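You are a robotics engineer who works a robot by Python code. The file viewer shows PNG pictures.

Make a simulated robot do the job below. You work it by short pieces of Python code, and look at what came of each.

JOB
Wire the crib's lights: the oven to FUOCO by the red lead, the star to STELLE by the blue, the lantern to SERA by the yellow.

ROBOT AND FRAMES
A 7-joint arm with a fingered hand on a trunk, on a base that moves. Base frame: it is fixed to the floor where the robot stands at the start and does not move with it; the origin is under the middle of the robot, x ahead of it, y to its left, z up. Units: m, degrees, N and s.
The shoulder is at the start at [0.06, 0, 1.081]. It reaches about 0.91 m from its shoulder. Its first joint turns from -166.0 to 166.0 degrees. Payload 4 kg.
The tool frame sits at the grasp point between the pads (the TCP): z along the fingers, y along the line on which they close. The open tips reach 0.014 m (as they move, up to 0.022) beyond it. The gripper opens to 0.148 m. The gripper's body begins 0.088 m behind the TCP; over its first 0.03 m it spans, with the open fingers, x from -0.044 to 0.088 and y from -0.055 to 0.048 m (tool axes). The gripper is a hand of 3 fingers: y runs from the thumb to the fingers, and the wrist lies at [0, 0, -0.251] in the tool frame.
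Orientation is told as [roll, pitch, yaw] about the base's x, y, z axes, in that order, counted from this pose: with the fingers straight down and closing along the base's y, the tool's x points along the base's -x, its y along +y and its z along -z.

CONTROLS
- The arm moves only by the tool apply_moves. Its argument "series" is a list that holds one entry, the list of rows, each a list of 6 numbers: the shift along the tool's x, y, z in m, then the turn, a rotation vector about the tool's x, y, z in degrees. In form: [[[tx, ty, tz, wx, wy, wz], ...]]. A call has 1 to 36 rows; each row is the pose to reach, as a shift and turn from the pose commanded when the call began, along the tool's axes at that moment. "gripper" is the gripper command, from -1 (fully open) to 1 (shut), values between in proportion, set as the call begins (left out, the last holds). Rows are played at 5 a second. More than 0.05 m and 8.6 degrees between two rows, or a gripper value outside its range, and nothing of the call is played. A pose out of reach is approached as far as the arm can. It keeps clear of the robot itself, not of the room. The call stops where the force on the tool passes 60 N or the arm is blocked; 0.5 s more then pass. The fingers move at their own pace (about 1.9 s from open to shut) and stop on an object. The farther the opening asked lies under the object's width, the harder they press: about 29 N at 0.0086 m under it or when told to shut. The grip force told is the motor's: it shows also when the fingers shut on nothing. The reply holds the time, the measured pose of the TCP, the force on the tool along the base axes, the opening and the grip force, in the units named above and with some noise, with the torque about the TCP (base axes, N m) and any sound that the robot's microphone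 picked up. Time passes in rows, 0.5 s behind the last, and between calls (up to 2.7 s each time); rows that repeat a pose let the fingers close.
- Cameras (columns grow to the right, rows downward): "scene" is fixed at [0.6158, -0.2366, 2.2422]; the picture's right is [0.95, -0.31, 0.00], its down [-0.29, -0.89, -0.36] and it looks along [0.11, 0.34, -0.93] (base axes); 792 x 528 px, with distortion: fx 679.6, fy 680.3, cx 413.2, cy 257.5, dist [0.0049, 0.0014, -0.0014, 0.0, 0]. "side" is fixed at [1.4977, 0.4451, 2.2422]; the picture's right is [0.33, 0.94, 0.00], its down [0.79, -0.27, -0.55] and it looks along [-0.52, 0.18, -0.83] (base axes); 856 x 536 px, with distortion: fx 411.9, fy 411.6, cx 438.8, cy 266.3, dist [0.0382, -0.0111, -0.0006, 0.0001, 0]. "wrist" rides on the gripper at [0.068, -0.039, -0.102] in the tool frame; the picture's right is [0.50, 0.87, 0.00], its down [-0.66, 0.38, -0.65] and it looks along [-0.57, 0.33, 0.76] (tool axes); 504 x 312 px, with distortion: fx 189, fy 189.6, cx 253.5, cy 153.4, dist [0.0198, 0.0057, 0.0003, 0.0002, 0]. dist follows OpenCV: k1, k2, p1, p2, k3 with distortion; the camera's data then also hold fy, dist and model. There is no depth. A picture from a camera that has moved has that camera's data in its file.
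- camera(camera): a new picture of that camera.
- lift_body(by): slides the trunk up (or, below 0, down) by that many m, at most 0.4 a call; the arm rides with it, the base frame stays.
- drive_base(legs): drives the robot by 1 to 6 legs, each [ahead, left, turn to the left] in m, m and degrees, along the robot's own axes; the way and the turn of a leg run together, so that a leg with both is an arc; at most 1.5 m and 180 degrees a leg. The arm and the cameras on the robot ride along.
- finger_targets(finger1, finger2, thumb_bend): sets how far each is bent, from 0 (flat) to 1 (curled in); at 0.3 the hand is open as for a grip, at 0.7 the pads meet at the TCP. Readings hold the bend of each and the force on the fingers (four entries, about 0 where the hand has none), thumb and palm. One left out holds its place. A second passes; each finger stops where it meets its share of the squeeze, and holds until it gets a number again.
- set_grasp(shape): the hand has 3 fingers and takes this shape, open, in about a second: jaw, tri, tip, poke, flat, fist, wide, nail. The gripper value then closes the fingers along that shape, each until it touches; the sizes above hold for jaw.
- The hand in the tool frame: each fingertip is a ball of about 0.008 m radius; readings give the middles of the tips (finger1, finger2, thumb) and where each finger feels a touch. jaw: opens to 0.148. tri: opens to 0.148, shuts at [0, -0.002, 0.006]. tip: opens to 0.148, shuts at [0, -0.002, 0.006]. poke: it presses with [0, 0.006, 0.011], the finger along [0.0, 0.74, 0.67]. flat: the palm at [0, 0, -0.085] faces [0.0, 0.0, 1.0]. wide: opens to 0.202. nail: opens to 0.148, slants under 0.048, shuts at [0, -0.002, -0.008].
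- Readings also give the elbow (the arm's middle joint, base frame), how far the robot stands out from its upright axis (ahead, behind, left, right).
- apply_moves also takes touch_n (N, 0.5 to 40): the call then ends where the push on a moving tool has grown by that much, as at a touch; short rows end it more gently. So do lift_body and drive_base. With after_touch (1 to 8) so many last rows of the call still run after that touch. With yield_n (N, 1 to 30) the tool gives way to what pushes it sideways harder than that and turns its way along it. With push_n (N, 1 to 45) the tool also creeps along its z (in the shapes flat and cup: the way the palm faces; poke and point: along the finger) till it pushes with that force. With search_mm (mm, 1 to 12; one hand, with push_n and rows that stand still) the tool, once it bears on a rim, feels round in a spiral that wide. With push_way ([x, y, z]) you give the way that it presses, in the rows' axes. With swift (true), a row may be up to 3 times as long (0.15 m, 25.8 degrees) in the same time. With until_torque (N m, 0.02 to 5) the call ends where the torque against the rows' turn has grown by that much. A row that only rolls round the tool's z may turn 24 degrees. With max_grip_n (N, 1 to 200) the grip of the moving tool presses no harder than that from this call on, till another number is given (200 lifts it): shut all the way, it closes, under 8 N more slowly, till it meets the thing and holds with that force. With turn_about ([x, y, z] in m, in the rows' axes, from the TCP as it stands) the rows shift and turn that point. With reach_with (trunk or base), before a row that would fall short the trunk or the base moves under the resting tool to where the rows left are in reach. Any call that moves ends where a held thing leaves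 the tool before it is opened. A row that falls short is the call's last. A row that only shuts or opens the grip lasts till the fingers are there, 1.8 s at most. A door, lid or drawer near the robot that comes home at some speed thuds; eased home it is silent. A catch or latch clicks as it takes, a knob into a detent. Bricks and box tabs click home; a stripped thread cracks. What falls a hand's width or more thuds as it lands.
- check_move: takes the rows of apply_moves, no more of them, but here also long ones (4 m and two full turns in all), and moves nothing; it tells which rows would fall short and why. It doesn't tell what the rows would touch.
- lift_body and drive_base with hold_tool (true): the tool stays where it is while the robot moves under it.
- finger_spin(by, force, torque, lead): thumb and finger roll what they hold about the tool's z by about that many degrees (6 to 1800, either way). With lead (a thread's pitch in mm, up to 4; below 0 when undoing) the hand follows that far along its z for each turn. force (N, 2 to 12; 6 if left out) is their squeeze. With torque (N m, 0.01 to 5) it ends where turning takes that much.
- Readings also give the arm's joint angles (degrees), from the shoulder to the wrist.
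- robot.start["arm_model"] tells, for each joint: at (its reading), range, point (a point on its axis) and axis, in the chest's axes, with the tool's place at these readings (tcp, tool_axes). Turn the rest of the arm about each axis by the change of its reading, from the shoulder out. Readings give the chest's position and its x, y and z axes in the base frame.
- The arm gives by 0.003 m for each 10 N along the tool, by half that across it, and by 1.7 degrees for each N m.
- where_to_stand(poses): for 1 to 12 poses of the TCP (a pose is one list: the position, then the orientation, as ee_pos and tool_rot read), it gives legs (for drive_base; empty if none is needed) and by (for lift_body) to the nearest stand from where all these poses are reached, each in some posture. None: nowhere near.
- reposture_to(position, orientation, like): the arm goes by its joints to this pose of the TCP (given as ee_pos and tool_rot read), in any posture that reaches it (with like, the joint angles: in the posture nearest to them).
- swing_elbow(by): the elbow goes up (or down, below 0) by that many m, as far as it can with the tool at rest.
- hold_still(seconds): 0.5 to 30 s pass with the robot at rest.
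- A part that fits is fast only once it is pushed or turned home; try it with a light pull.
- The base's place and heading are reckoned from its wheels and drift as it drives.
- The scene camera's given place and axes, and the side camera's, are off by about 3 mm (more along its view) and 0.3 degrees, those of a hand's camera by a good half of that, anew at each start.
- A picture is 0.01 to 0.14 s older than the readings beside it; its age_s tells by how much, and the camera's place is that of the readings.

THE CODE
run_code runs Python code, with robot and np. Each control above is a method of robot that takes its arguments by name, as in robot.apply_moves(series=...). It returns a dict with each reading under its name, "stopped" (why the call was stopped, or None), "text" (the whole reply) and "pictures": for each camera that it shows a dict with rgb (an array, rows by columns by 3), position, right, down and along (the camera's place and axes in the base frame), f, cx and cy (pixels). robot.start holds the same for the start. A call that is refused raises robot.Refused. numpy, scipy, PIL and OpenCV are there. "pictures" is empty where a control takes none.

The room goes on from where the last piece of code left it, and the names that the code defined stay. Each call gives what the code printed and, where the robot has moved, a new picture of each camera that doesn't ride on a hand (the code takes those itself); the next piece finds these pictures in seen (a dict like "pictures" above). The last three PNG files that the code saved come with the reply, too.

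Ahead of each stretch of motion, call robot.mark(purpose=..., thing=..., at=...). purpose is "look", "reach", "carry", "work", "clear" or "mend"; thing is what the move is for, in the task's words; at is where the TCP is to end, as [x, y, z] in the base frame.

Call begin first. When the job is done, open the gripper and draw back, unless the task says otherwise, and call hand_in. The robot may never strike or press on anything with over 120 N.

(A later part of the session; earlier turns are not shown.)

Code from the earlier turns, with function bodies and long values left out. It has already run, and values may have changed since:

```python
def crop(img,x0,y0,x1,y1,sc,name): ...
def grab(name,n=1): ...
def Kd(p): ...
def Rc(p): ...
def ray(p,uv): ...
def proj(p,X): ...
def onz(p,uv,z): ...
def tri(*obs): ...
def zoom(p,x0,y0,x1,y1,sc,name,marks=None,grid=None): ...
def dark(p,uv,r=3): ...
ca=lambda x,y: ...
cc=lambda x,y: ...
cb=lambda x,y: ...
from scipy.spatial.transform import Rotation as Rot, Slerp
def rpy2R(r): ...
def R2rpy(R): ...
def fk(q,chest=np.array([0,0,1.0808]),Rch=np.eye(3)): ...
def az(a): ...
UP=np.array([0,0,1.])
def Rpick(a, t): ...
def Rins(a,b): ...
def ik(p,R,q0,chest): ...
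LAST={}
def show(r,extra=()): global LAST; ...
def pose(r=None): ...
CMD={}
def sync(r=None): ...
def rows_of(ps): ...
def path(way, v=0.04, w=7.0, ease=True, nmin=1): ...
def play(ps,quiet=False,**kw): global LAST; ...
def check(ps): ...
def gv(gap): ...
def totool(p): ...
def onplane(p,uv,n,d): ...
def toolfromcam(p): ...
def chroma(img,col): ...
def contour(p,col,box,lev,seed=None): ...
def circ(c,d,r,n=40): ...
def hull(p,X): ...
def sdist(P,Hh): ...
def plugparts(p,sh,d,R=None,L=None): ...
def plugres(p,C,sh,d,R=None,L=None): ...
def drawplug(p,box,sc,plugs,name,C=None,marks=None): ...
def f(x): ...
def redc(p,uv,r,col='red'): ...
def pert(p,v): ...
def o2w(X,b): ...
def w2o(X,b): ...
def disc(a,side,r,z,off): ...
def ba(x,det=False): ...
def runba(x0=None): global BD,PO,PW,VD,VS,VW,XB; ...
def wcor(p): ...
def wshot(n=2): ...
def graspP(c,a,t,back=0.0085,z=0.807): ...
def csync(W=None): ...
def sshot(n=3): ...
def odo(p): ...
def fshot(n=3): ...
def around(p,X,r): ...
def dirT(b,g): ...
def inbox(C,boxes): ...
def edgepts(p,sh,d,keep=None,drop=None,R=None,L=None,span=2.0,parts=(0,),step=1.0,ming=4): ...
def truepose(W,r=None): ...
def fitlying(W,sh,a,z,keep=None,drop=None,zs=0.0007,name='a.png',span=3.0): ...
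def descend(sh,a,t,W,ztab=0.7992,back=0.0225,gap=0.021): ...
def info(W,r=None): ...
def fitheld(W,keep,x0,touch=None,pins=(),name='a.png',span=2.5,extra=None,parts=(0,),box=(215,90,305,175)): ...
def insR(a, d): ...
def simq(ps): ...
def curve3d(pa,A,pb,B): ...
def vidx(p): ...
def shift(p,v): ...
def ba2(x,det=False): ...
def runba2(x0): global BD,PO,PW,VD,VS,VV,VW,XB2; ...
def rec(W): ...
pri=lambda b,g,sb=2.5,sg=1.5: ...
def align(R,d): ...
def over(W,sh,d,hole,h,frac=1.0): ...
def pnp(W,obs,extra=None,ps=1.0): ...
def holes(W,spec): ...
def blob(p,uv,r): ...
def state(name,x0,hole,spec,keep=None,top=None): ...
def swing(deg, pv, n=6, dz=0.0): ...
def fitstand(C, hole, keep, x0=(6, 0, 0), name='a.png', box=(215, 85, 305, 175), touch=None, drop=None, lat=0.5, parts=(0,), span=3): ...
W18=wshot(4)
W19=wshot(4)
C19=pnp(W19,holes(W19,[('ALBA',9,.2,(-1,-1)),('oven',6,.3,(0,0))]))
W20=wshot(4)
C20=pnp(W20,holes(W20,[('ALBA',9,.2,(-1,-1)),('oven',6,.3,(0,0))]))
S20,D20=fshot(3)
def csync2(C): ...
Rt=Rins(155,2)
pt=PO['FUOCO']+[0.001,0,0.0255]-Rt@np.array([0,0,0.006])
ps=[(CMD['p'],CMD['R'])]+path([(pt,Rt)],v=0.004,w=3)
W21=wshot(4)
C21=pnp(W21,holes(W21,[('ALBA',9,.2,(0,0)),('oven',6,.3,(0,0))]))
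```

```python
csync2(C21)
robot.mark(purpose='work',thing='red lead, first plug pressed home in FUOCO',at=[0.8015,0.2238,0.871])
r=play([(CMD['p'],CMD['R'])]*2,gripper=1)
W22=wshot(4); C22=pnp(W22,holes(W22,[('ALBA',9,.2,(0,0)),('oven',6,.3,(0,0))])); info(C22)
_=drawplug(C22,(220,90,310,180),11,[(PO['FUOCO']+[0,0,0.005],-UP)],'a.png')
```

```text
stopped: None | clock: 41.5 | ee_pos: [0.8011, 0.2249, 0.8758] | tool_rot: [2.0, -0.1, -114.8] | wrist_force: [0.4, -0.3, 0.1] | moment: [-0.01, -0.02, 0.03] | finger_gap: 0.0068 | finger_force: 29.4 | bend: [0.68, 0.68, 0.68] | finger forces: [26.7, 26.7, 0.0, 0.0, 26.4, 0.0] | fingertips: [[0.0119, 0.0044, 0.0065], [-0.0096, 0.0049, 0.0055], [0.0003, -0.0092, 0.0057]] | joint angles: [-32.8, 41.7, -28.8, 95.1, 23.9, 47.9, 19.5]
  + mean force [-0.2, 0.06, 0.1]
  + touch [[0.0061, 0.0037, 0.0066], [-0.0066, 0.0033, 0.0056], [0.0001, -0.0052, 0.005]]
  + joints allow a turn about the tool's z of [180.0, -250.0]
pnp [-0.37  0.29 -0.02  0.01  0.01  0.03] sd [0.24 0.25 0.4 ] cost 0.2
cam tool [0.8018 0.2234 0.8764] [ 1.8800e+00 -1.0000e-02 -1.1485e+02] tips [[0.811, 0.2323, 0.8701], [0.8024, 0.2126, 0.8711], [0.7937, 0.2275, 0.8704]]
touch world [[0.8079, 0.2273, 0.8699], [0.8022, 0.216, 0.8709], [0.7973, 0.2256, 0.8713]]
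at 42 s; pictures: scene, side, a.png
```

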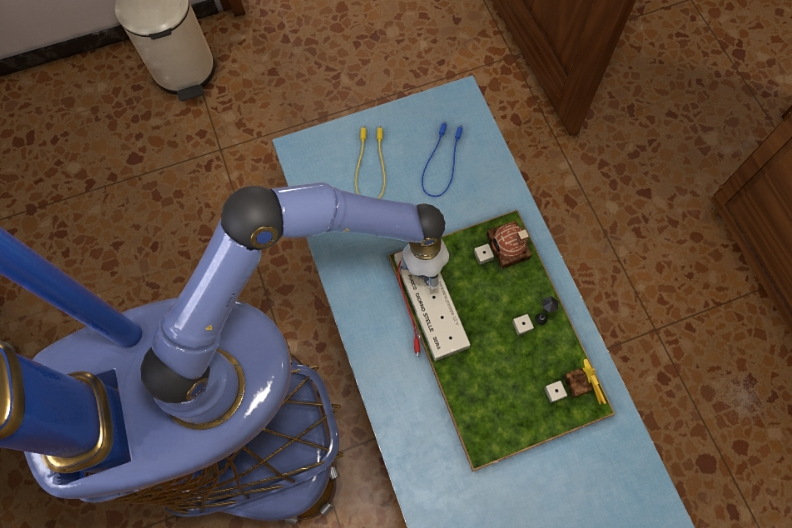

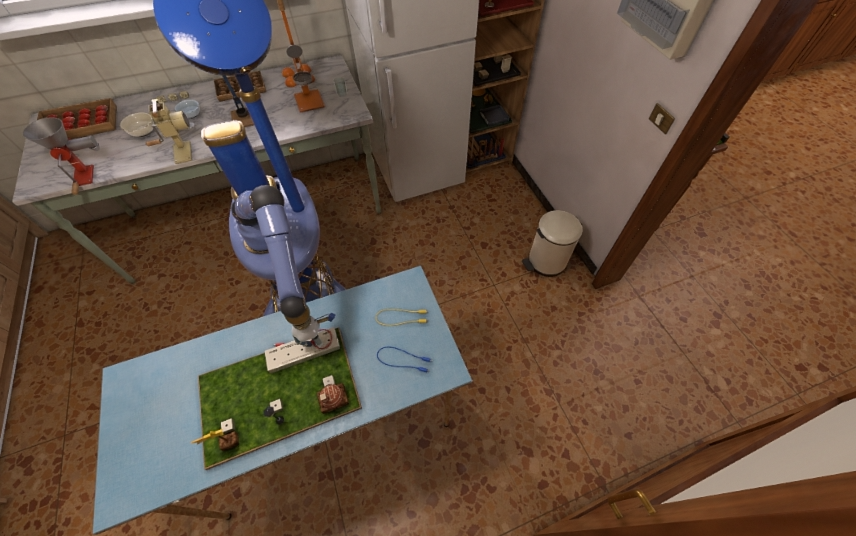

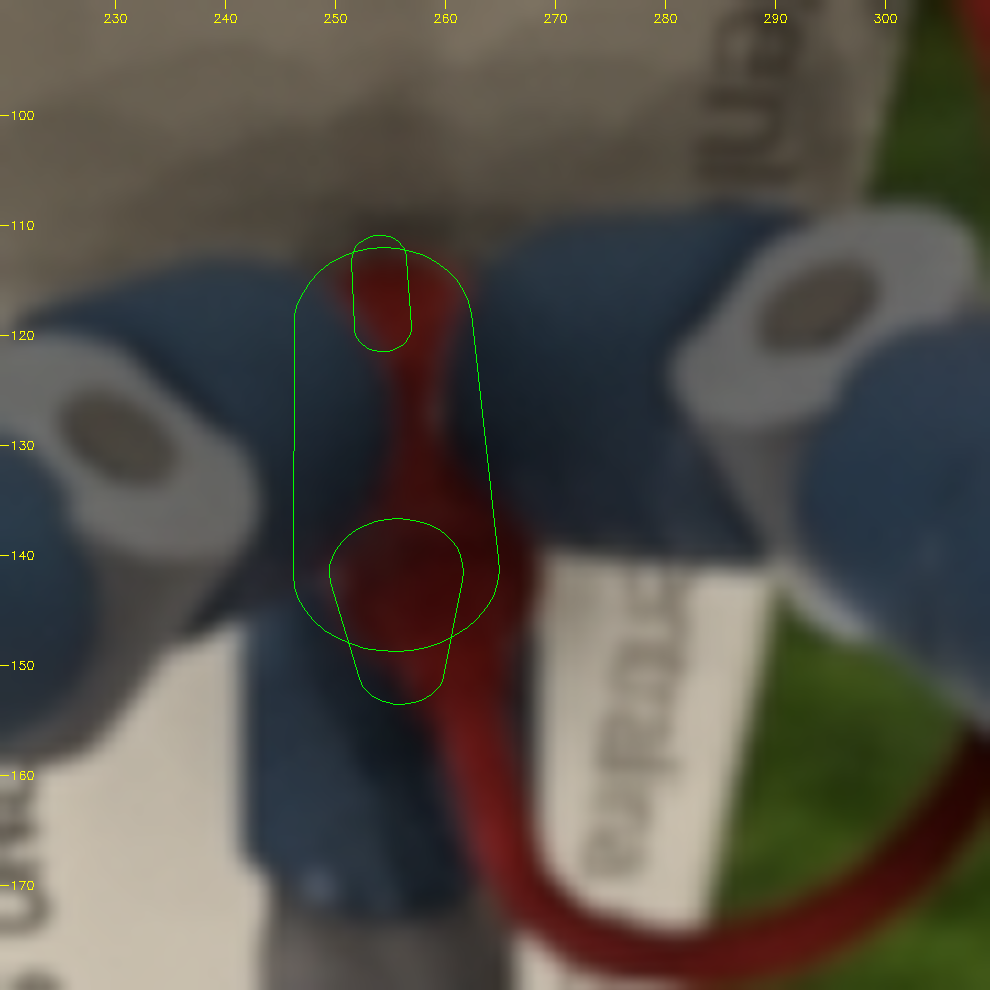

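```python
csync2(C22)
p0=CMD['p']+[-0.0015,0.0003,0]
r=play([(p0-[0,0,z],CMD['R']) for z in (0.0005,0.002,0.004,0.006,0.008,0.008,0.008)],touch_n=25)
W23=wshot(4); C23=pnp(W23,holes(W23,[('ALBA',9,.2,(0,0)),('oven',6,.3,(0,0))])); info(C23)
_=drawplug(C23,(220,90,310,180),11,[(PO['FUOCO']+[0,0,0.0],-UP)],'a.png')
```

```text
stopped: None | clock: 43.1 | ee_pos: [0.8016, 0.2248, 0.8756] | tool_rot: [2.2, 0.0, -114.9] | wrist_force: [0.3, -1.7, 11.0] | moment: [-0.05, -0.06, -0.01] | finger_gap: 0.0071 | finger_force: 29.2 | bend: [0.68, 0.68, 0.68] | finger forces: [28.8, 29.1, 0.0, 0.0, 27.4, 0.0] | fingertips: [[0.0109, 0.0059, 0.0064], [-0.0096, 0.0049, 0.0055], [0.0003, -0.0092, 0.0057]] | joint angles: [-32.9, 41.8, -28.6, 95.5, 24.0, 47.1, 19.5]
  + mean force [1.0, -1.26, 10.94]
  + touch [[0.0063, 0.0035, 0.0055], [-0.007, 0.0043, 0.0058], [0.0004, -0.0039, 0.0051]]
  + joints allow a turn about the tool's z of [180.0, -250.0]
pnp [ 0.2  -0.61  0.65 -0.02 -0.02  0.02] sd [0.23 0.25 0.4 ] cost 0.5
cam tool [0.801  0.224  0.8744] [ 2.2100e+00  9.0000e-02 -1.1487e+02] tips [[0.8112, 0.2314, 0.8683], [0.8016, 0.2132, 0.8691], [0.793, 0.2281, 0.8684]]
touch world [[0.8071, 0.2282, 0.8691], [0.8022, 0.2158, 0.8688], [0.7979, 0.226, 0.8692]]
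at 43 s; pictures: scene, side, a.png
```

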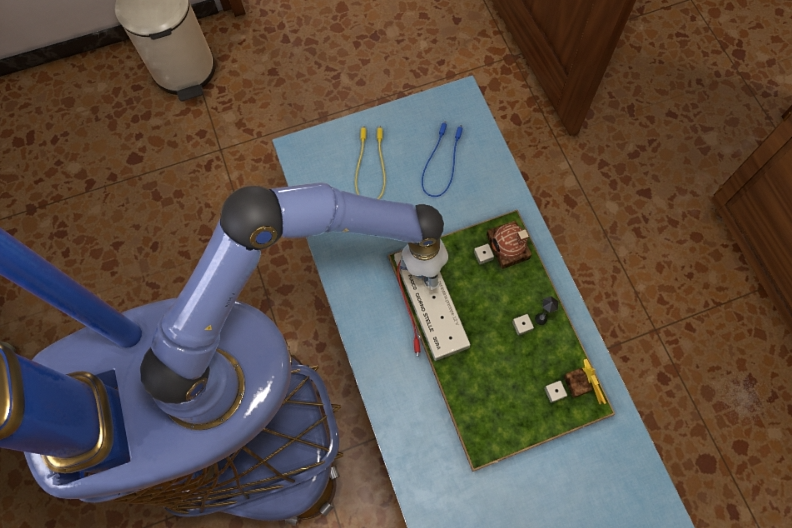

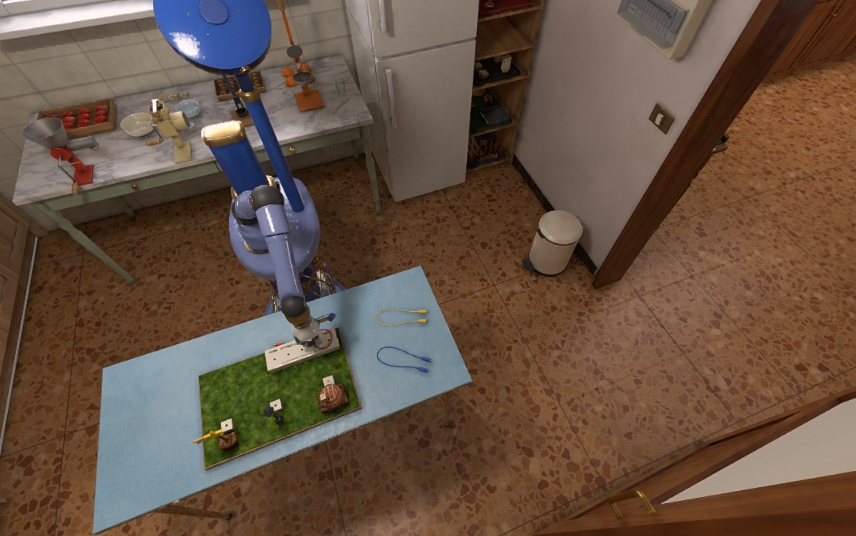

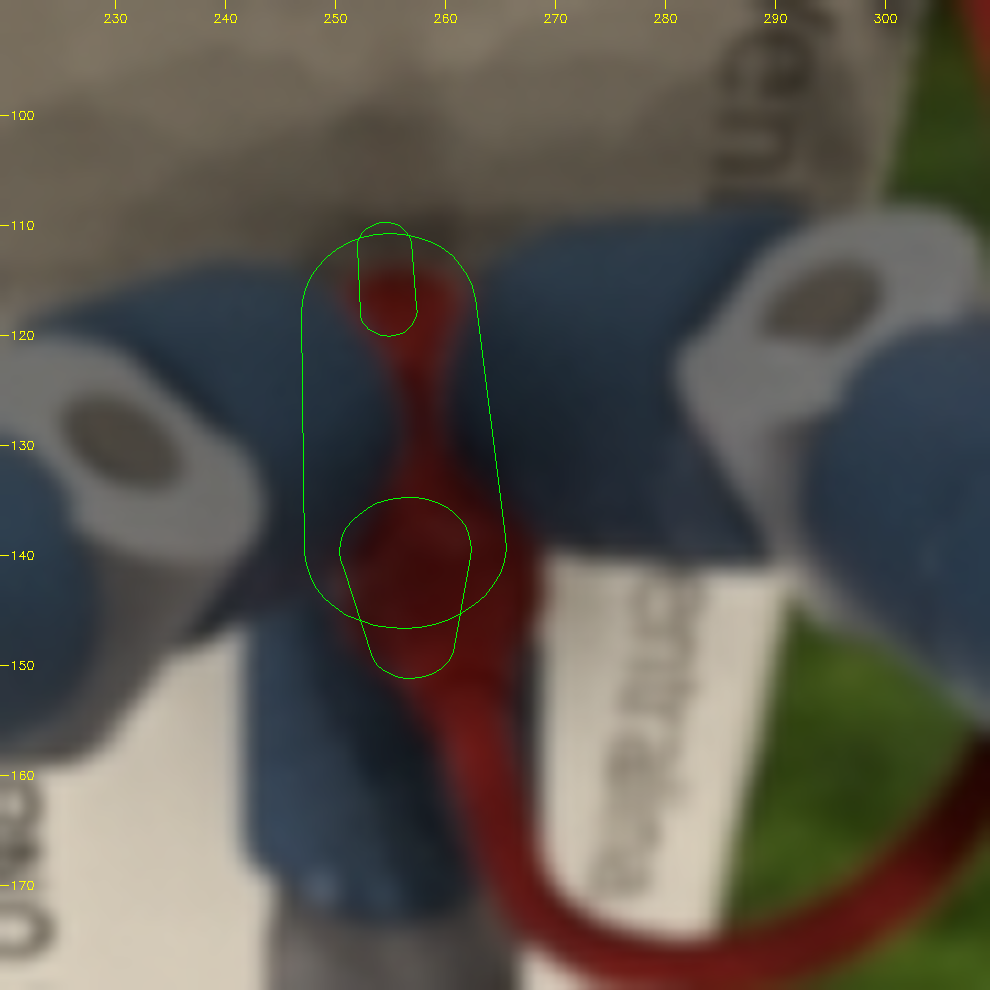

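```python
p0=CMD['p'].copy()
r=play([(p0-[0,0,z],CMD['R']) for z in (0.002,0.004,0.006,0.008,0.008,0.008)])
W24=wshot(4); C24=pnp(W24,holes(W24,[('ALBA',9,.2,(0,0)),('oven',6,.3,(0,0))])); info(C24)
_=drawplug(C24,(220,90,310,180),11,[(PO['FUOCO']+[0,0,0.0],-UP)],'a.png')
```

```text
stopped: None | clock: 44.4 | ee_pos: [0.801, 0.2237, 0.8711] | tool_rot: [2.3, 0.3, -114.9] | wrist_force: [0.2, 0.9, 14.8] | moment: [-0.02, -0.08, 0.02] | finger_gap: 0.0074 | finger_force: 29.2 | bend: [0.68, 0.69, 0.68] | finger forces: [29.6, 29.5, 0.0, 0.0, 29.3, 0.1] | fingertips: [[0.0106, 0.0046, 0.0058], [-0.0096, 0.0049, 0.0055], [0.0003, -0.0092, 0.0057]] | joint angles: [-32.6, 42.1, -28.3, 95.8, 24.3, 46.3, 19.2]
  + mean force [0.42, 0.37, 16.02]
  + touch [[0.0071, 0.0038, 0.0051], [-0.0056, 0.0041, 0.0058], [0.0001, -0.0056, 0.0055]]
  + joints allow a turn about the tool's z of [180.0, -250.0]
  + heard snap
pnp [-0.3   0.18  0.53 -0.   -0.01  0.  ] sd [0.23 0.24 0.39] cost 0.2
cam tool [0.8006 0.2239 0.8701] [   2.29    0.21 -114.85] tips [[0.8094, 0.2315, 0.8645], [0.8012, 0.213, 0.8648], [0.7926, 0.2279, 0.864]]
touch world [[0.8072, 0.2286, 0.8652], [0.8022, 0.217, 0.8645], [0.7957, 0.2262, 0.8644]]
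at 44 s; pictures: scene, side, a.png
```

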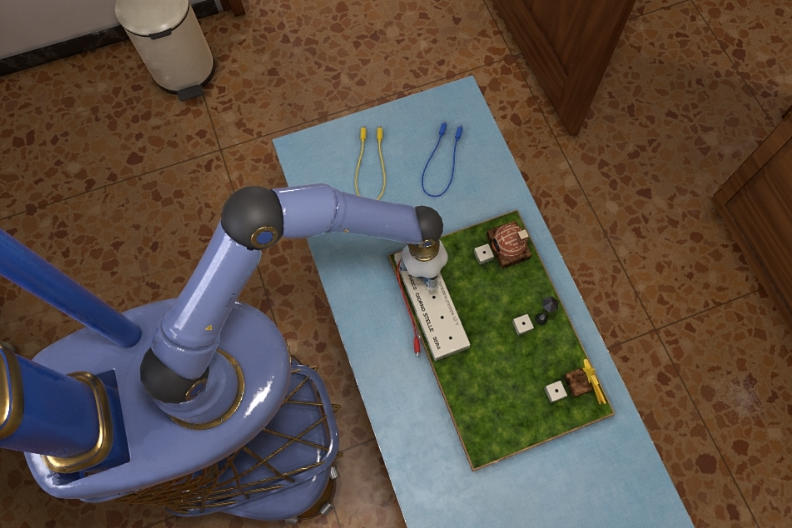

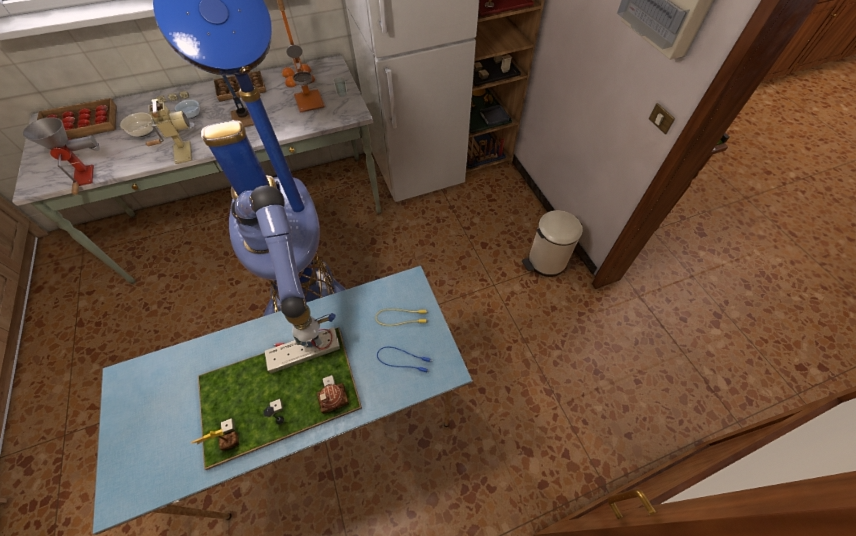

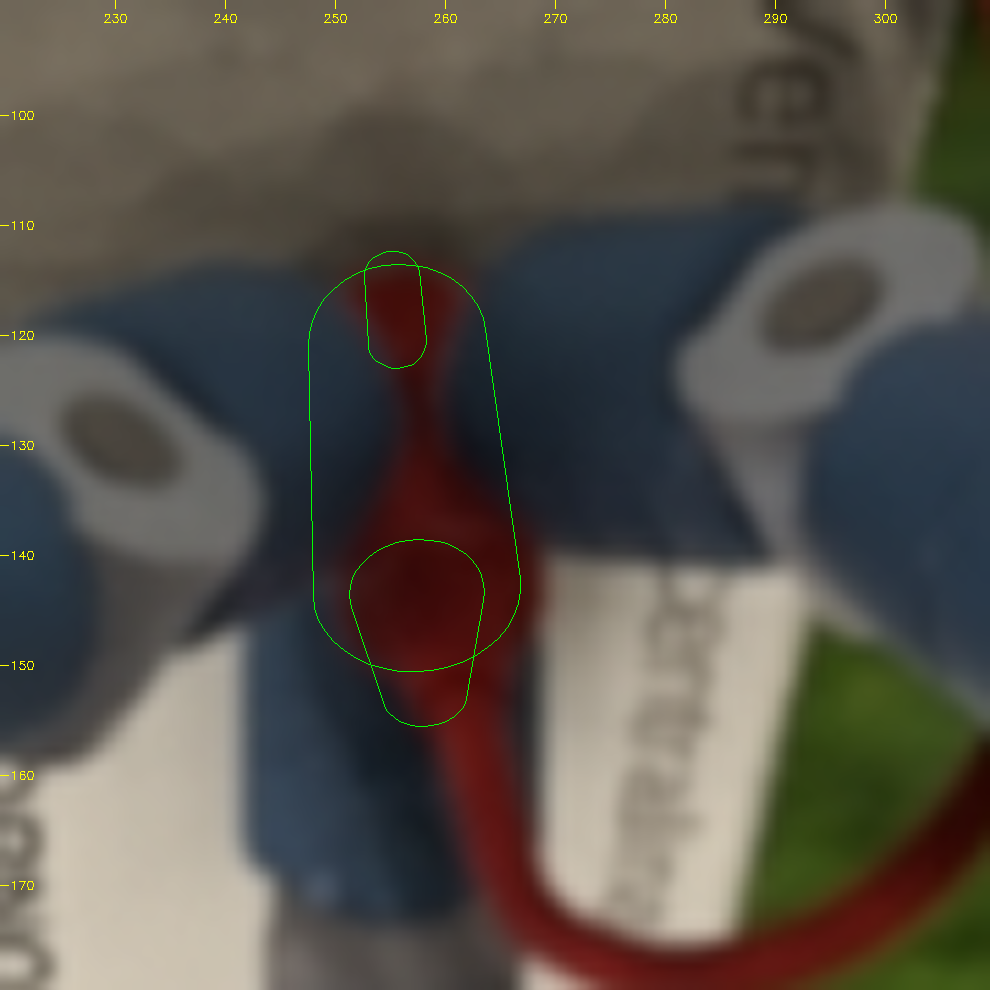

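```python
p0=CMD['p'].copy()
r=play([(p0+[0,0,z],CMD['R']) for z in (0.004,0.008,0.0105,0.0115,0.0115,0.0115)])
W25=wshot(4); C25=pnp(W25,holes(W25,[('ALBA',9,.2,(0,0)),('oven',6,.3,(0,0))])); info(C25)
_=drawplug(C25,(220,90,310,180),11,[(PO['FUOCO']+[0,0,0.0],-UP)],'a.png')
S25,D25=fshot(3)
zoom(S25,380,230,460,370,7,'b.png',grid=10); _=zoom(W25,0,0,504,312,3,'c.png',grid=20)
```

```text
stopped: None | clock: 45.7 | ee_pos: [0.8001, 0.2244, 0.8718] | tool_rot: [2.0, -0.1, -115.0] | wrist_force: [2.0, -1.4, -1.5] | moment: [-0.03, -0.09, 0.01] | finger_gap: 0.0073 | finger_force: 29.1 | bend: [0.68, 0.68, 0.68] | finger forces: [27.9, 28.2, 0.0, 0.1, 24.7, 0.0] | fingertips: [[0.0108, 0.006, 0.0063], [-0.0096, 0.0049, 0.0055], [0.0003, -0.0092, 0.0057]] | joint angles: [-32.8, 41.9, -28.4, 95.8, 23.9, 46.9, 19.5]
  + mean force [2.52, -1.33, -1.4]
  + touch [[0.0068, 0.0043, 0.0058], [-0.0059, 0.0041, 0.0063], [0.0002, -0.0046, 0.0052]]
  + joints allow a turn about the tool's z of [180.0, -250.0]
pnp [ 0.14 -1.33  0.45 -0.03 -0.    0.03] sd [0.23 0.24 0.39] cost 1.1
cam tool [0.8003 0.2242 0.8713] [ 2.0300e+00 -8.0000e-02 -1.1489e+02] tips [[0.8105, 0.2314, 0.8652], [0.8009, 0.2133, 0.866], [0.7923, 0.2282, 0.8653]]
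touch world [[0.8073, 0.2284, 0.8656], [0.8018, 0.217, 0.8651], [0.7964, 0.2262, 0.8659]]
at 46 s; pictures: scene, side, a.png, b.png, c.png
```

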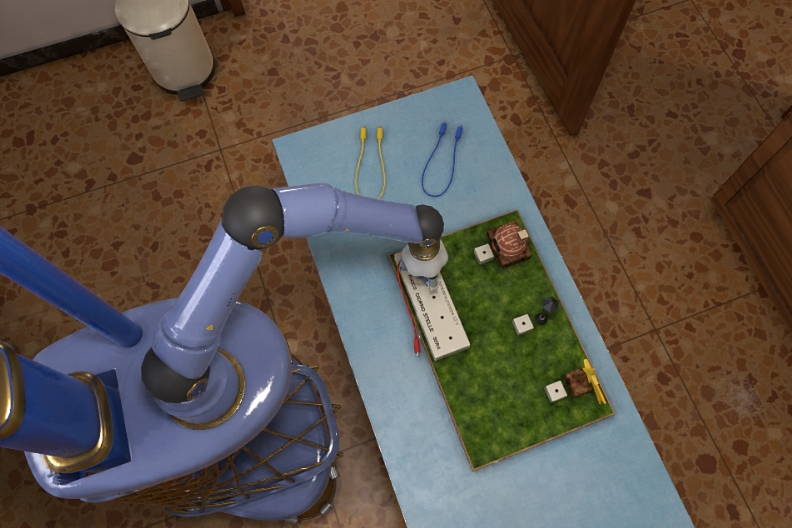

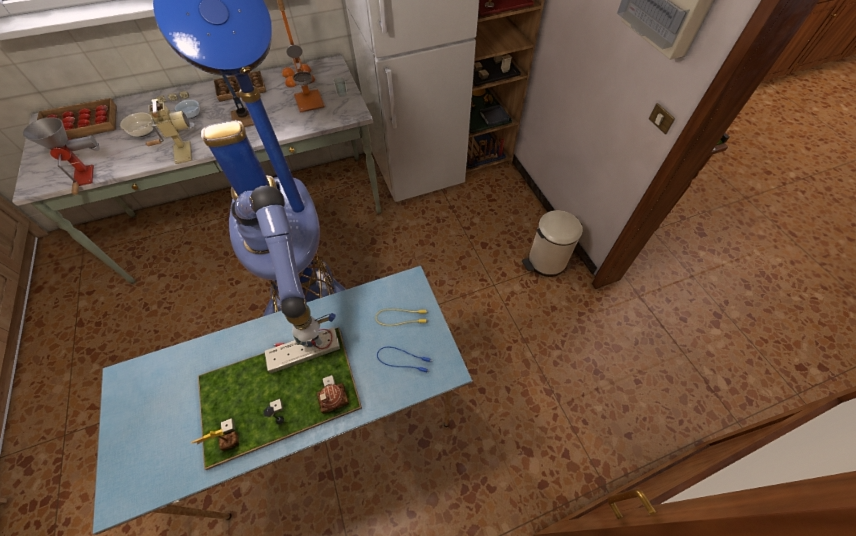

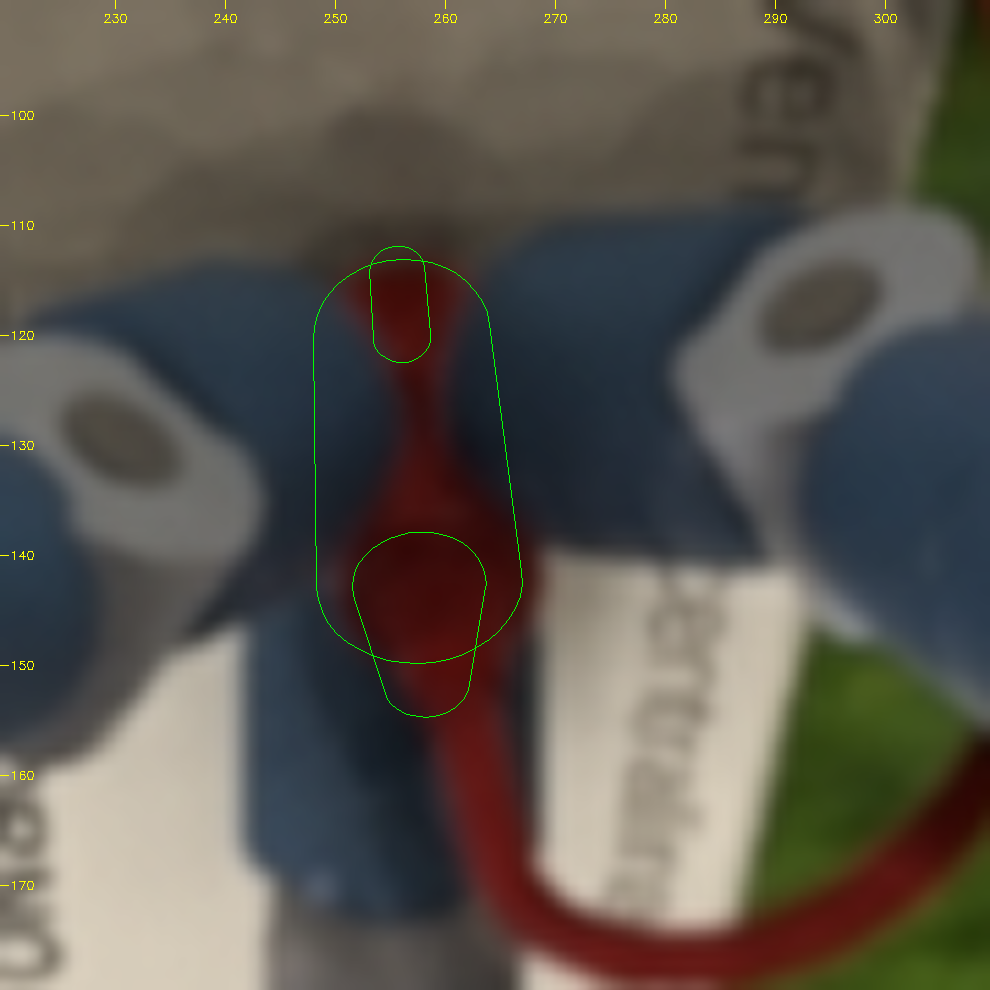

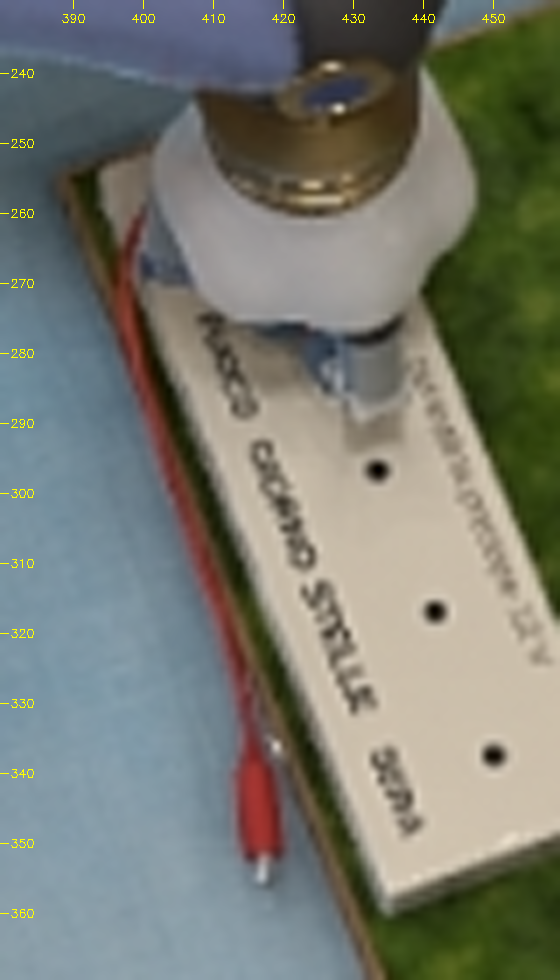

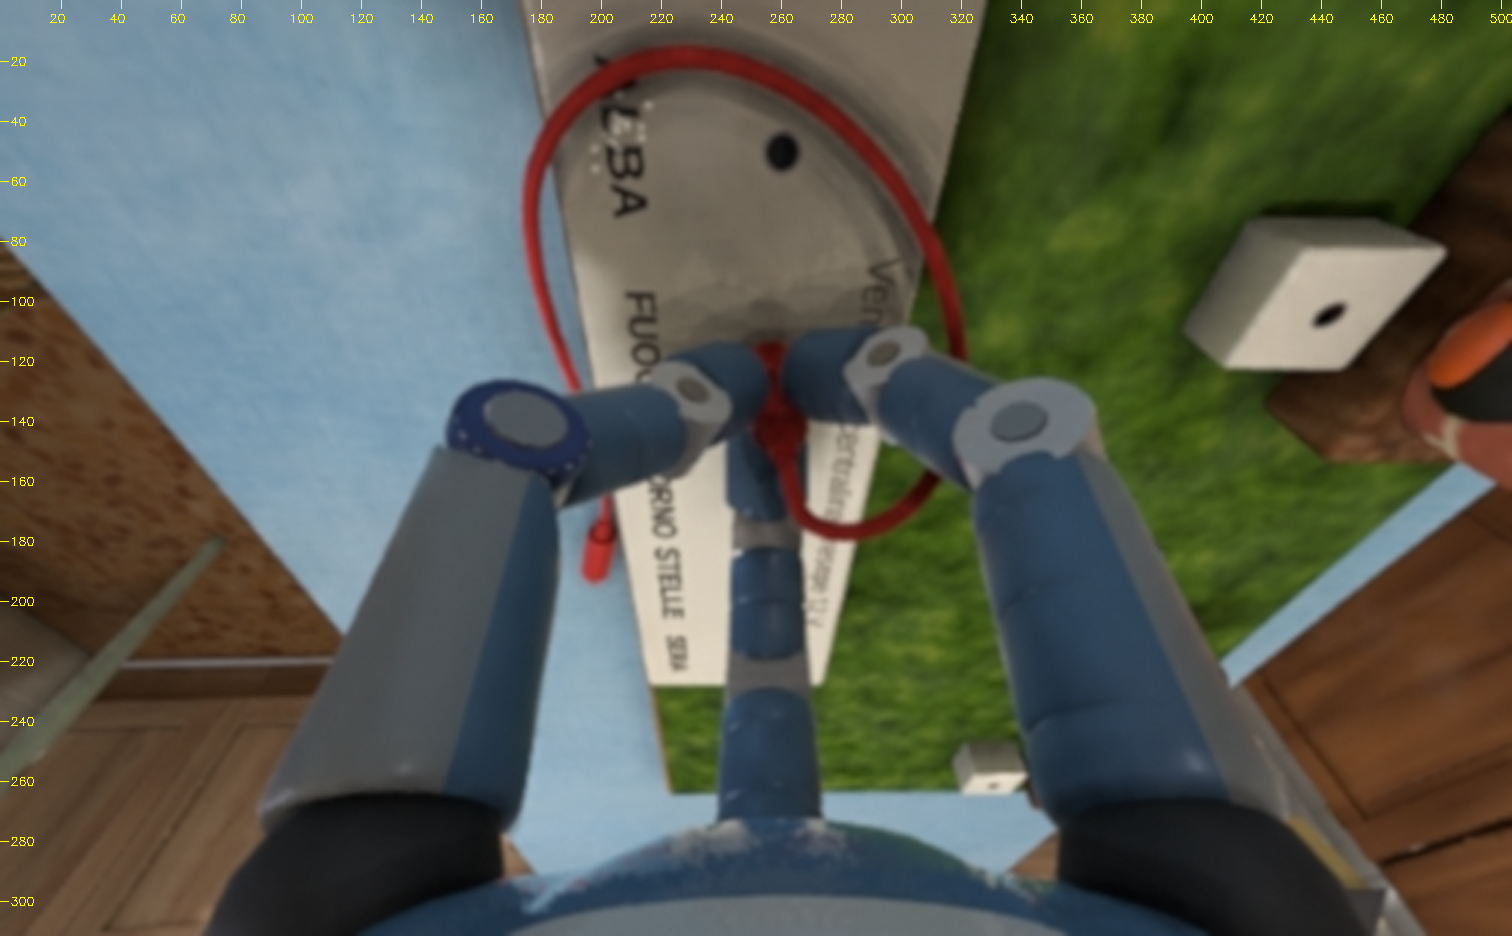

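```python
cw=[(322,118),(315,80),(300,55),(275,32),(250,21),(225,18.5),(200,26),(183,43),(176.5,65),(179,90),(187,115),(192,129),(202.5,165)]
C25c=C25
_=curve3d(S25,[(399.3,262),(397,270),(398.5,280),(401.5,290),(405,300),(408.7,310),(412,320),(414.8,330)],C25,cw)
print(tri((S25,(416.5,345.5)),(C25,(199,184))))
print([onz(S25,u,0.8055).round(4) for u in [(416.2,338.7),(416.9,352)]])
print('strip corners',[onz(S25,u,0.8452).round(4) for u in [(393.8,254),(435,357.3),(469.5,345)]], 'board',[onz(S25,u,0.81).round(4) for u in [(388.5,254.6),(473,469.6)]])
_=zoom(D25,255,310,350,370,11,'a.png',grid=10)
```

```text
(399.3, 262) [0.756  0.2667 0.867 ] 0.0
(397, 270) [0.7503 0.2686 0.8166] 0.0
(398.5, 280) [0.7447 0.2385 0.8364] 0.0001
(401.5, 290) [0.7445 0.217  0.8288] 0.0
(405, 300) [0.7454 0.1948 0.8223] 0.0001
(408.7, 310) [0.7464 0.1724 0.8166] 0.0
(412, 320) [0.7467 0.1504 0.8107] 0.0001
(414.8, 330) [0.746  0.1291 0.8036] 0.0002
(array([0.7386398 , 0.09469223, 0.80597994]), [9.705910172456704e-05, 9.705910172450333e-05])
[array([0.7429, 0.1092, 0.8055]), array([0.7351, 0.081 , 0.8055])]
strip corners [array([0.7524, 0.2964, 0.8452]), array([0.7642, 0.0499, 0.8452]), array([0.8413, 0.0521, 0.8452])] board [array([0.744 , 0.3121, 0.81  ]), array([ 0.7665, -0.1836,  0.81  ])]
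at 46 s; pictures: a.png
```

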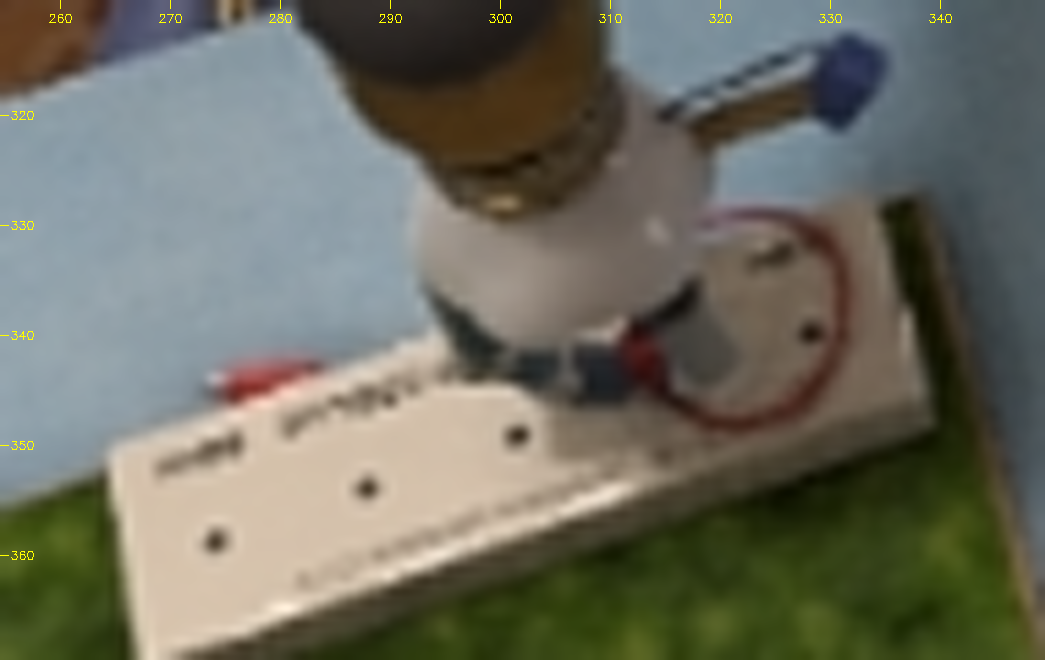

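```python
csync2(C25)
robot.mark(purpose='clear',thing='red lead, plug in FUOCO',at=[0.765,0.20,0.95])
p0=CMD['p'].copy(); R_=CMD['R']
ps=[(p0+[0.0005,0,-0.001],R_)]*2+path([(p0+[0,0,0.02],R_),(p0+[-0.018,0,0.045],R_),(p0+[-0.05,-0.035,0.075],Rins(175,2))],v=0.012,w=5)
r=play(ps,gripper=gv(0.020))
W26=wshot(3); S26,D26=fshot(3)
zoom(W26,0,0,504,312,3,'a.png',grid=20,marks=proj(W26,[PO['FUOCO'],PO['oven']])); _=zoom(S26,370,230,470,390,6,'b.png',grid=10)
```

```text
stopped: None | clock: 48.6 | ee_pos: [0.7488, 0.1905, 0.9499] | tool_rot: [2.2, 0.1, -95.3] | wrist_force: [0.2, 0.5, -0.1] | moment: [0.03, -0.02, -0.01] | finger_gap: 0.0186 | finger_force: 0.1 | bend: [0.65, 0.64, 0.65] | finger forces: [0.0, 0.0, 0.0, 0.0, 0.0, 0.1] | fingertips: [[0.0146, 0.0087, 0.0058], [-0.0159, 0.0089, 0.0061], [-0.0004, -0.0187, 0.0058]] | joint angles: [-31.6, 25.2, -28.1, 106.6, 14.9, 49.6, 1.9]
  + joints allow a turn about the tool's z of [210.0, -240.0]
at 49 s; pictures: scene, side, a.png, b.png
```

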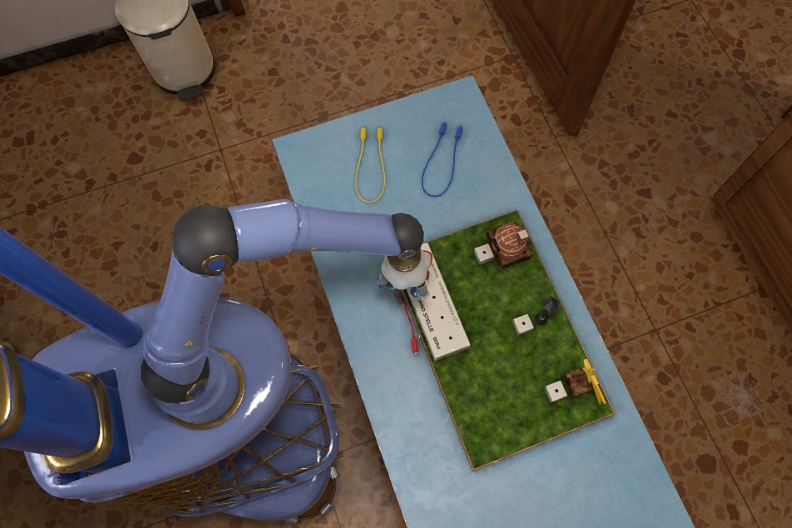

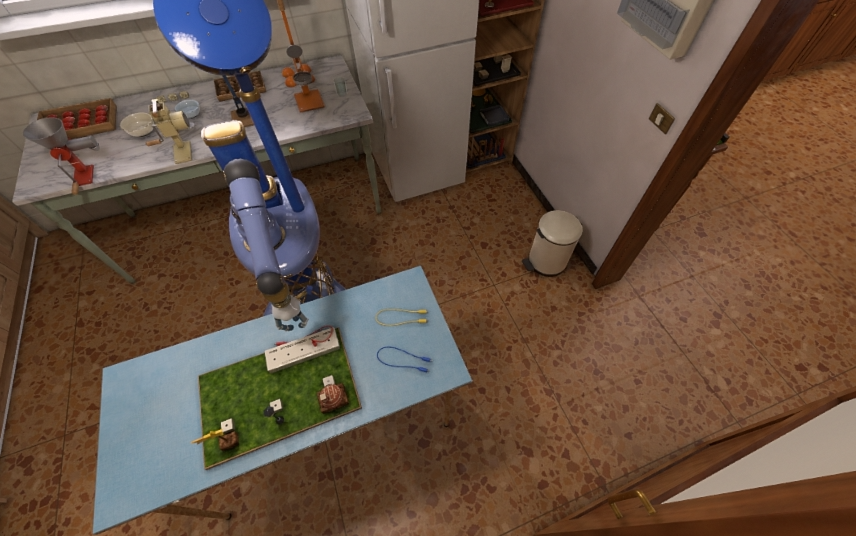

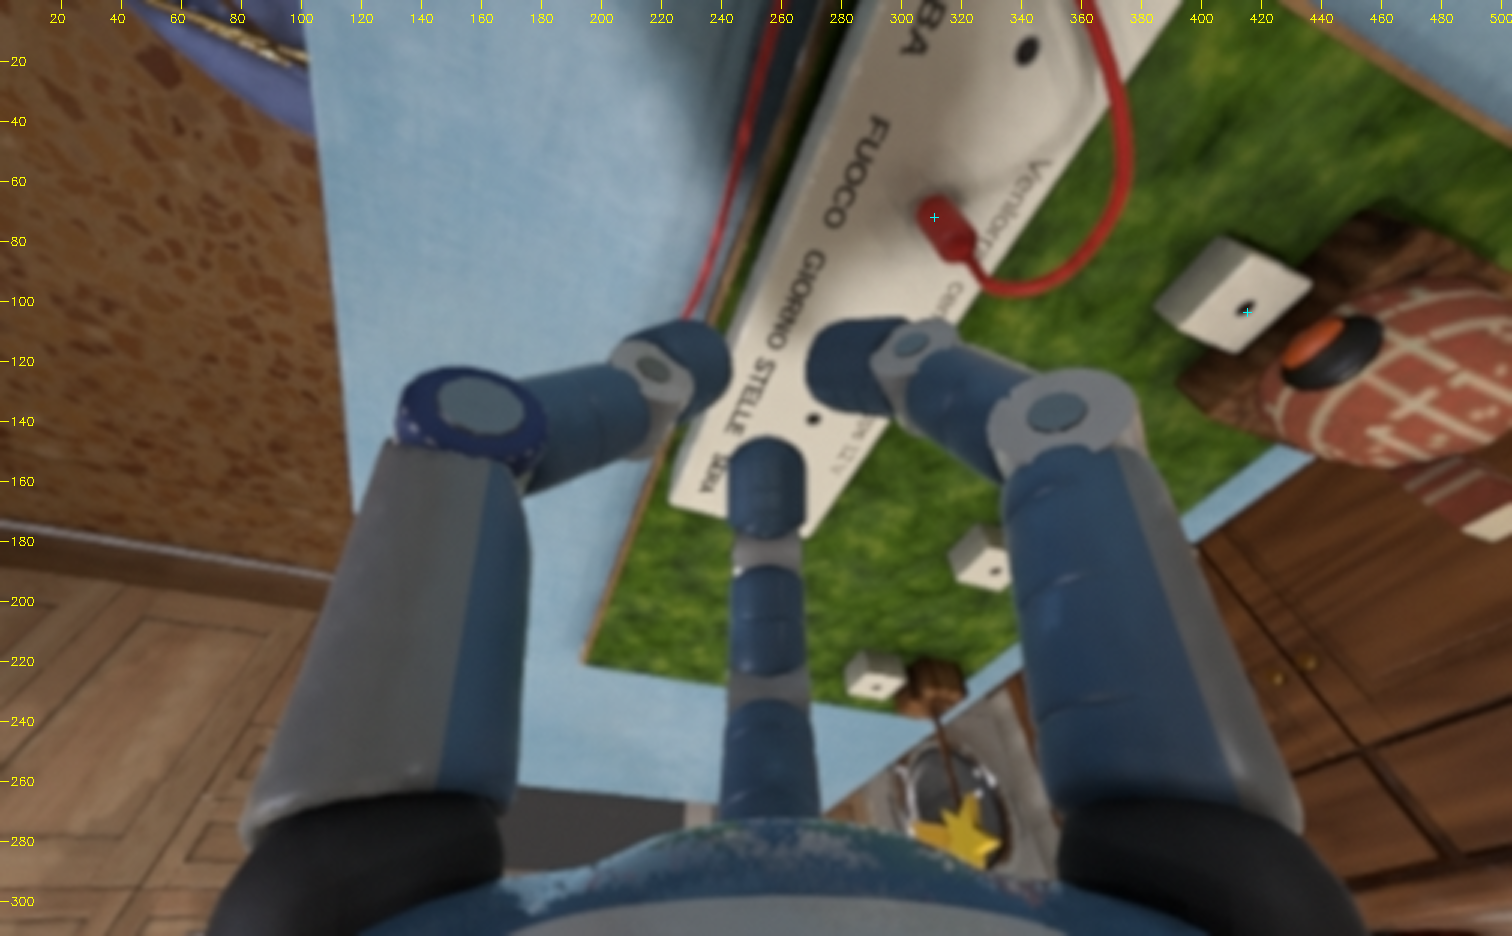

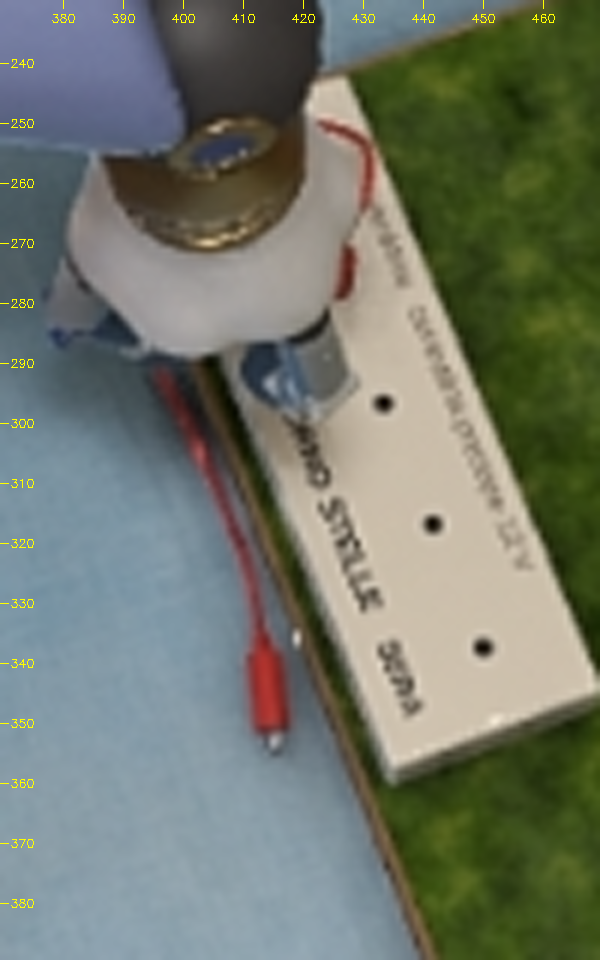

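```python
C26=pnp(W26,holes(W26,[('ALBA',8,.25,(0,0)),('oven',5,.3,(0,0)),('STELLE',4,.25,(0,0)),('star',3,.4,(0,0))]))
cs=[(394,286),(396.7,292.3),(401.2,302),(405.6,311),(409.7,321),(412.3,331),(413.5,337)]
_=curve3d(C26,[(259,2),(253.5,22),(247.5,45),(242,66),(236,86),(229,104)],S26,[(385,265),(390,277)]+cs)
print([onz(S26,u,0.8055).round(4) for u in [(413.6,338),(414.8,351)]])
_=zoom(D26,265,315,345,365,12,'a.png',grid=10)
s_,d_,xs=fitstand(C26,'FUOCO',[(295,55,335,92)],(0,0,0),box=(285,50,345,110),name='b.png')
```

```text
pnp [ 0.47 -0.52  1.42 -0.04 -0.07 -0.03] sd [0.37 0.36 0.49] cost 1.9
(259, 2) [0.7307 0.2499 0.8218] 0.0
(253.5, 22) [0.7328 0.2337 0.8167] 0.0
(247.5, 45) [0.7371 0.2088 0.797 ] 0.0
(242, 66) [0.7398 0.1855 0.7996] 0.0
(236, 86) [0.7402 0.1653 0.815 ] 0.0
(229, 104) [0.7407 0.1379 0.8132] 0.0
[array([0.738 , 0.1124, 0.8055]), array([0.7315, 0.0845, 0.8055])]
standing: gap mm, lean x,y deg, side [ 0.8 -0.4  0.8  0.3 -0.1] sd [1.5 1.4 0.7 0.5 0.2] cost 1.7 50
at 49 s; pictures: a.png, b.png
```

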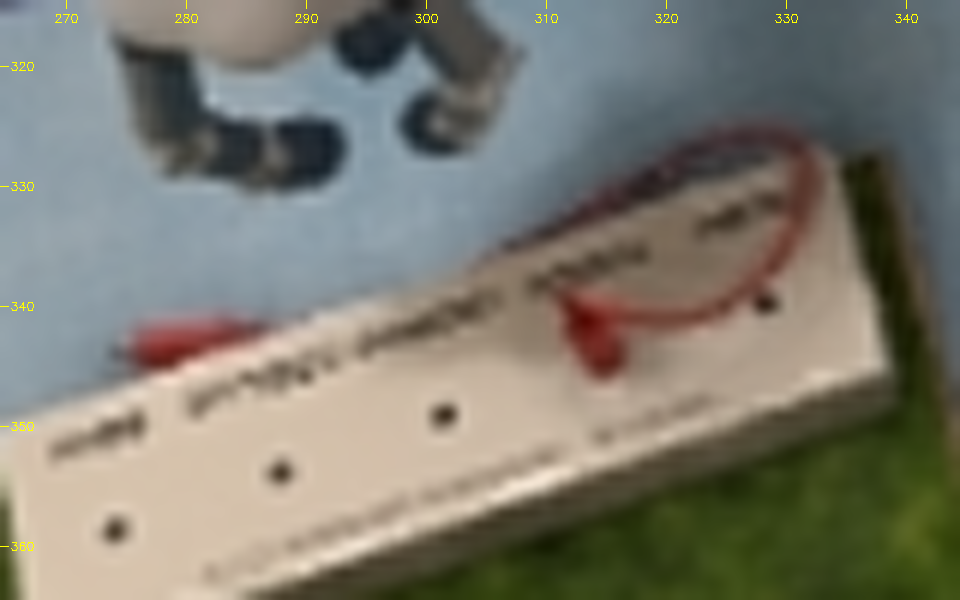

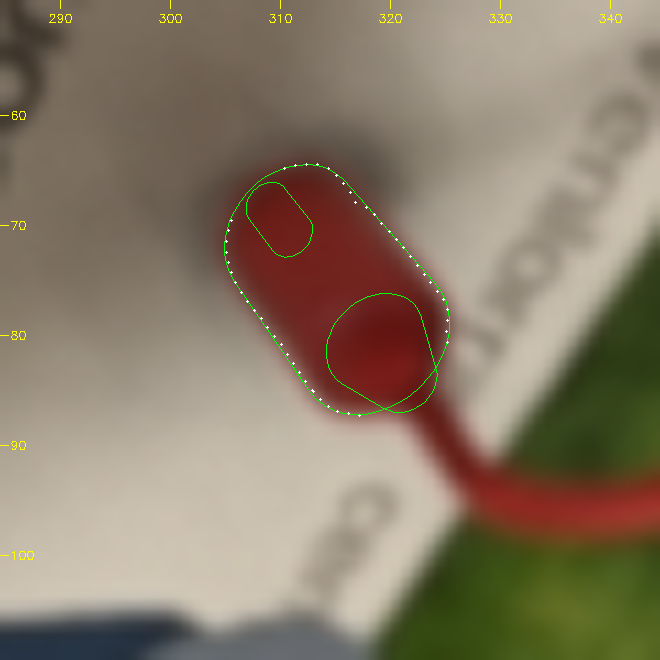

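```python
_=curve3d(C26,[(259,2),(253.5,22),(247.5,45)],D26,[(300,338.5),(305,335.3),(310,332.6),(315,329.7),(320,327),(325,325),(329,325),(332,328.5)])
for u in [(320,327),(325,325),(329,325)]: print(u,[onz(D26,u,z).round(4).tolist() for z in(0.825,0.835,0.845)])
def Rrake(a,t,fa=150):
    # finger at tool azimuth fa stands toward world azimuth a and lowest, by a tilt of t degrees
    R=Rot.from_euler('z',a,degrees=True).as_matrix()@np.diag([1.,-1,-1])@Rot.from_euler('z',-fa,degrees=True).as_matrix()
    return Rot.from_rotvec(az(a+90)*np.radians(t)).as_matrix()@R
F2=np.array([-0.0713,0.041,0.006])
for a in(0,-20):
    Rk=Rrake(a,8); print(R2rpy(Rk).round(1),[(Rk@(np.array(v)-F2)).round(3).tolist() for v in([0.071,0.041,0.006],[0,-0.082,0.006],az(150)*0.0805+[0,0,-0.013],az(150)*0.070+[0,0,-0.046])])
    csync2(C26)
    way=[(np.array(w)-Rk@F2,Rk) for w in [(0.742,0.255,0.875),(0.742,0.255,0.822),(0.725,0.258,0.810),(0.63,0.29,0.810)]]
    ps=path(way); print(simq(ps[:len(ps)//2]),simq(ps)); check(ps)
```

```text
(259, 2) [0.7302 0.2501 0.8291] 0.0001
(253.5, 22) [0.732  0.2347 0.8257] 0.0001
(247.5, 45) [0.735  0.2134 0.8201] 0.0001
(320, 327) [[0.7279, 0.25, 0.825], [0.7333, 0.2514, 0.835], [0.7388, 0.2528, 0.845]]
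(325, 325) [[0.7258, 0.2691, 0.825], [0.7313, 0.2703, 0.835], [0.7367, 0.2716, 0.845]]
(329, 325) [[0.7307, 0.2832, 0.825], [0.7361, 0.2843, 0.835], [0.7415, 0.2855, 0.845]]
[ -4.    6.9 -30.2] [[-0.122, 0.071, 0.017], [-0.122, -0.071, 0.017], [0.001, 0.0, 0.019], [-0.005, 0.0, 0.053]]
(array([-31.,  22., -15., 116.,  11.,  48., -35.]), np.float64(0.0)) (array([-37.,  26.,  -6., 134.,  15.,  27., -42.]), np.float64(0.0))
every row is in reach
fingertips at the last pose, as now bent (base frame): [[0.539, 0.303, 0.823], [0.566, 0.288, 0.819], [0.539, 0.273, 0.823]]
[ -4.    6.9 -50.2] [[-0.09, 0.109, 0.017], [-0.139, -0.025, 0.017], [0.001, -0.0, 0.019], [-0.005, 0.002, 0.053]]
(array([-34.,  24., -16., 114.,  15.,  48., -22.]), np.float64(0.0)) (array([-40.,  27.,  -7., 132.,  21.,  27., -26.]), np.float64(0.0))
every row is in reach
fingertips at the last pose, as now bent (base frame): [[0.55, 0.333, 0.823], [0.57, 0.31, 0.819], [0.539, 0.304, 0.823]]
at 49 s; pictures: scene, side
```

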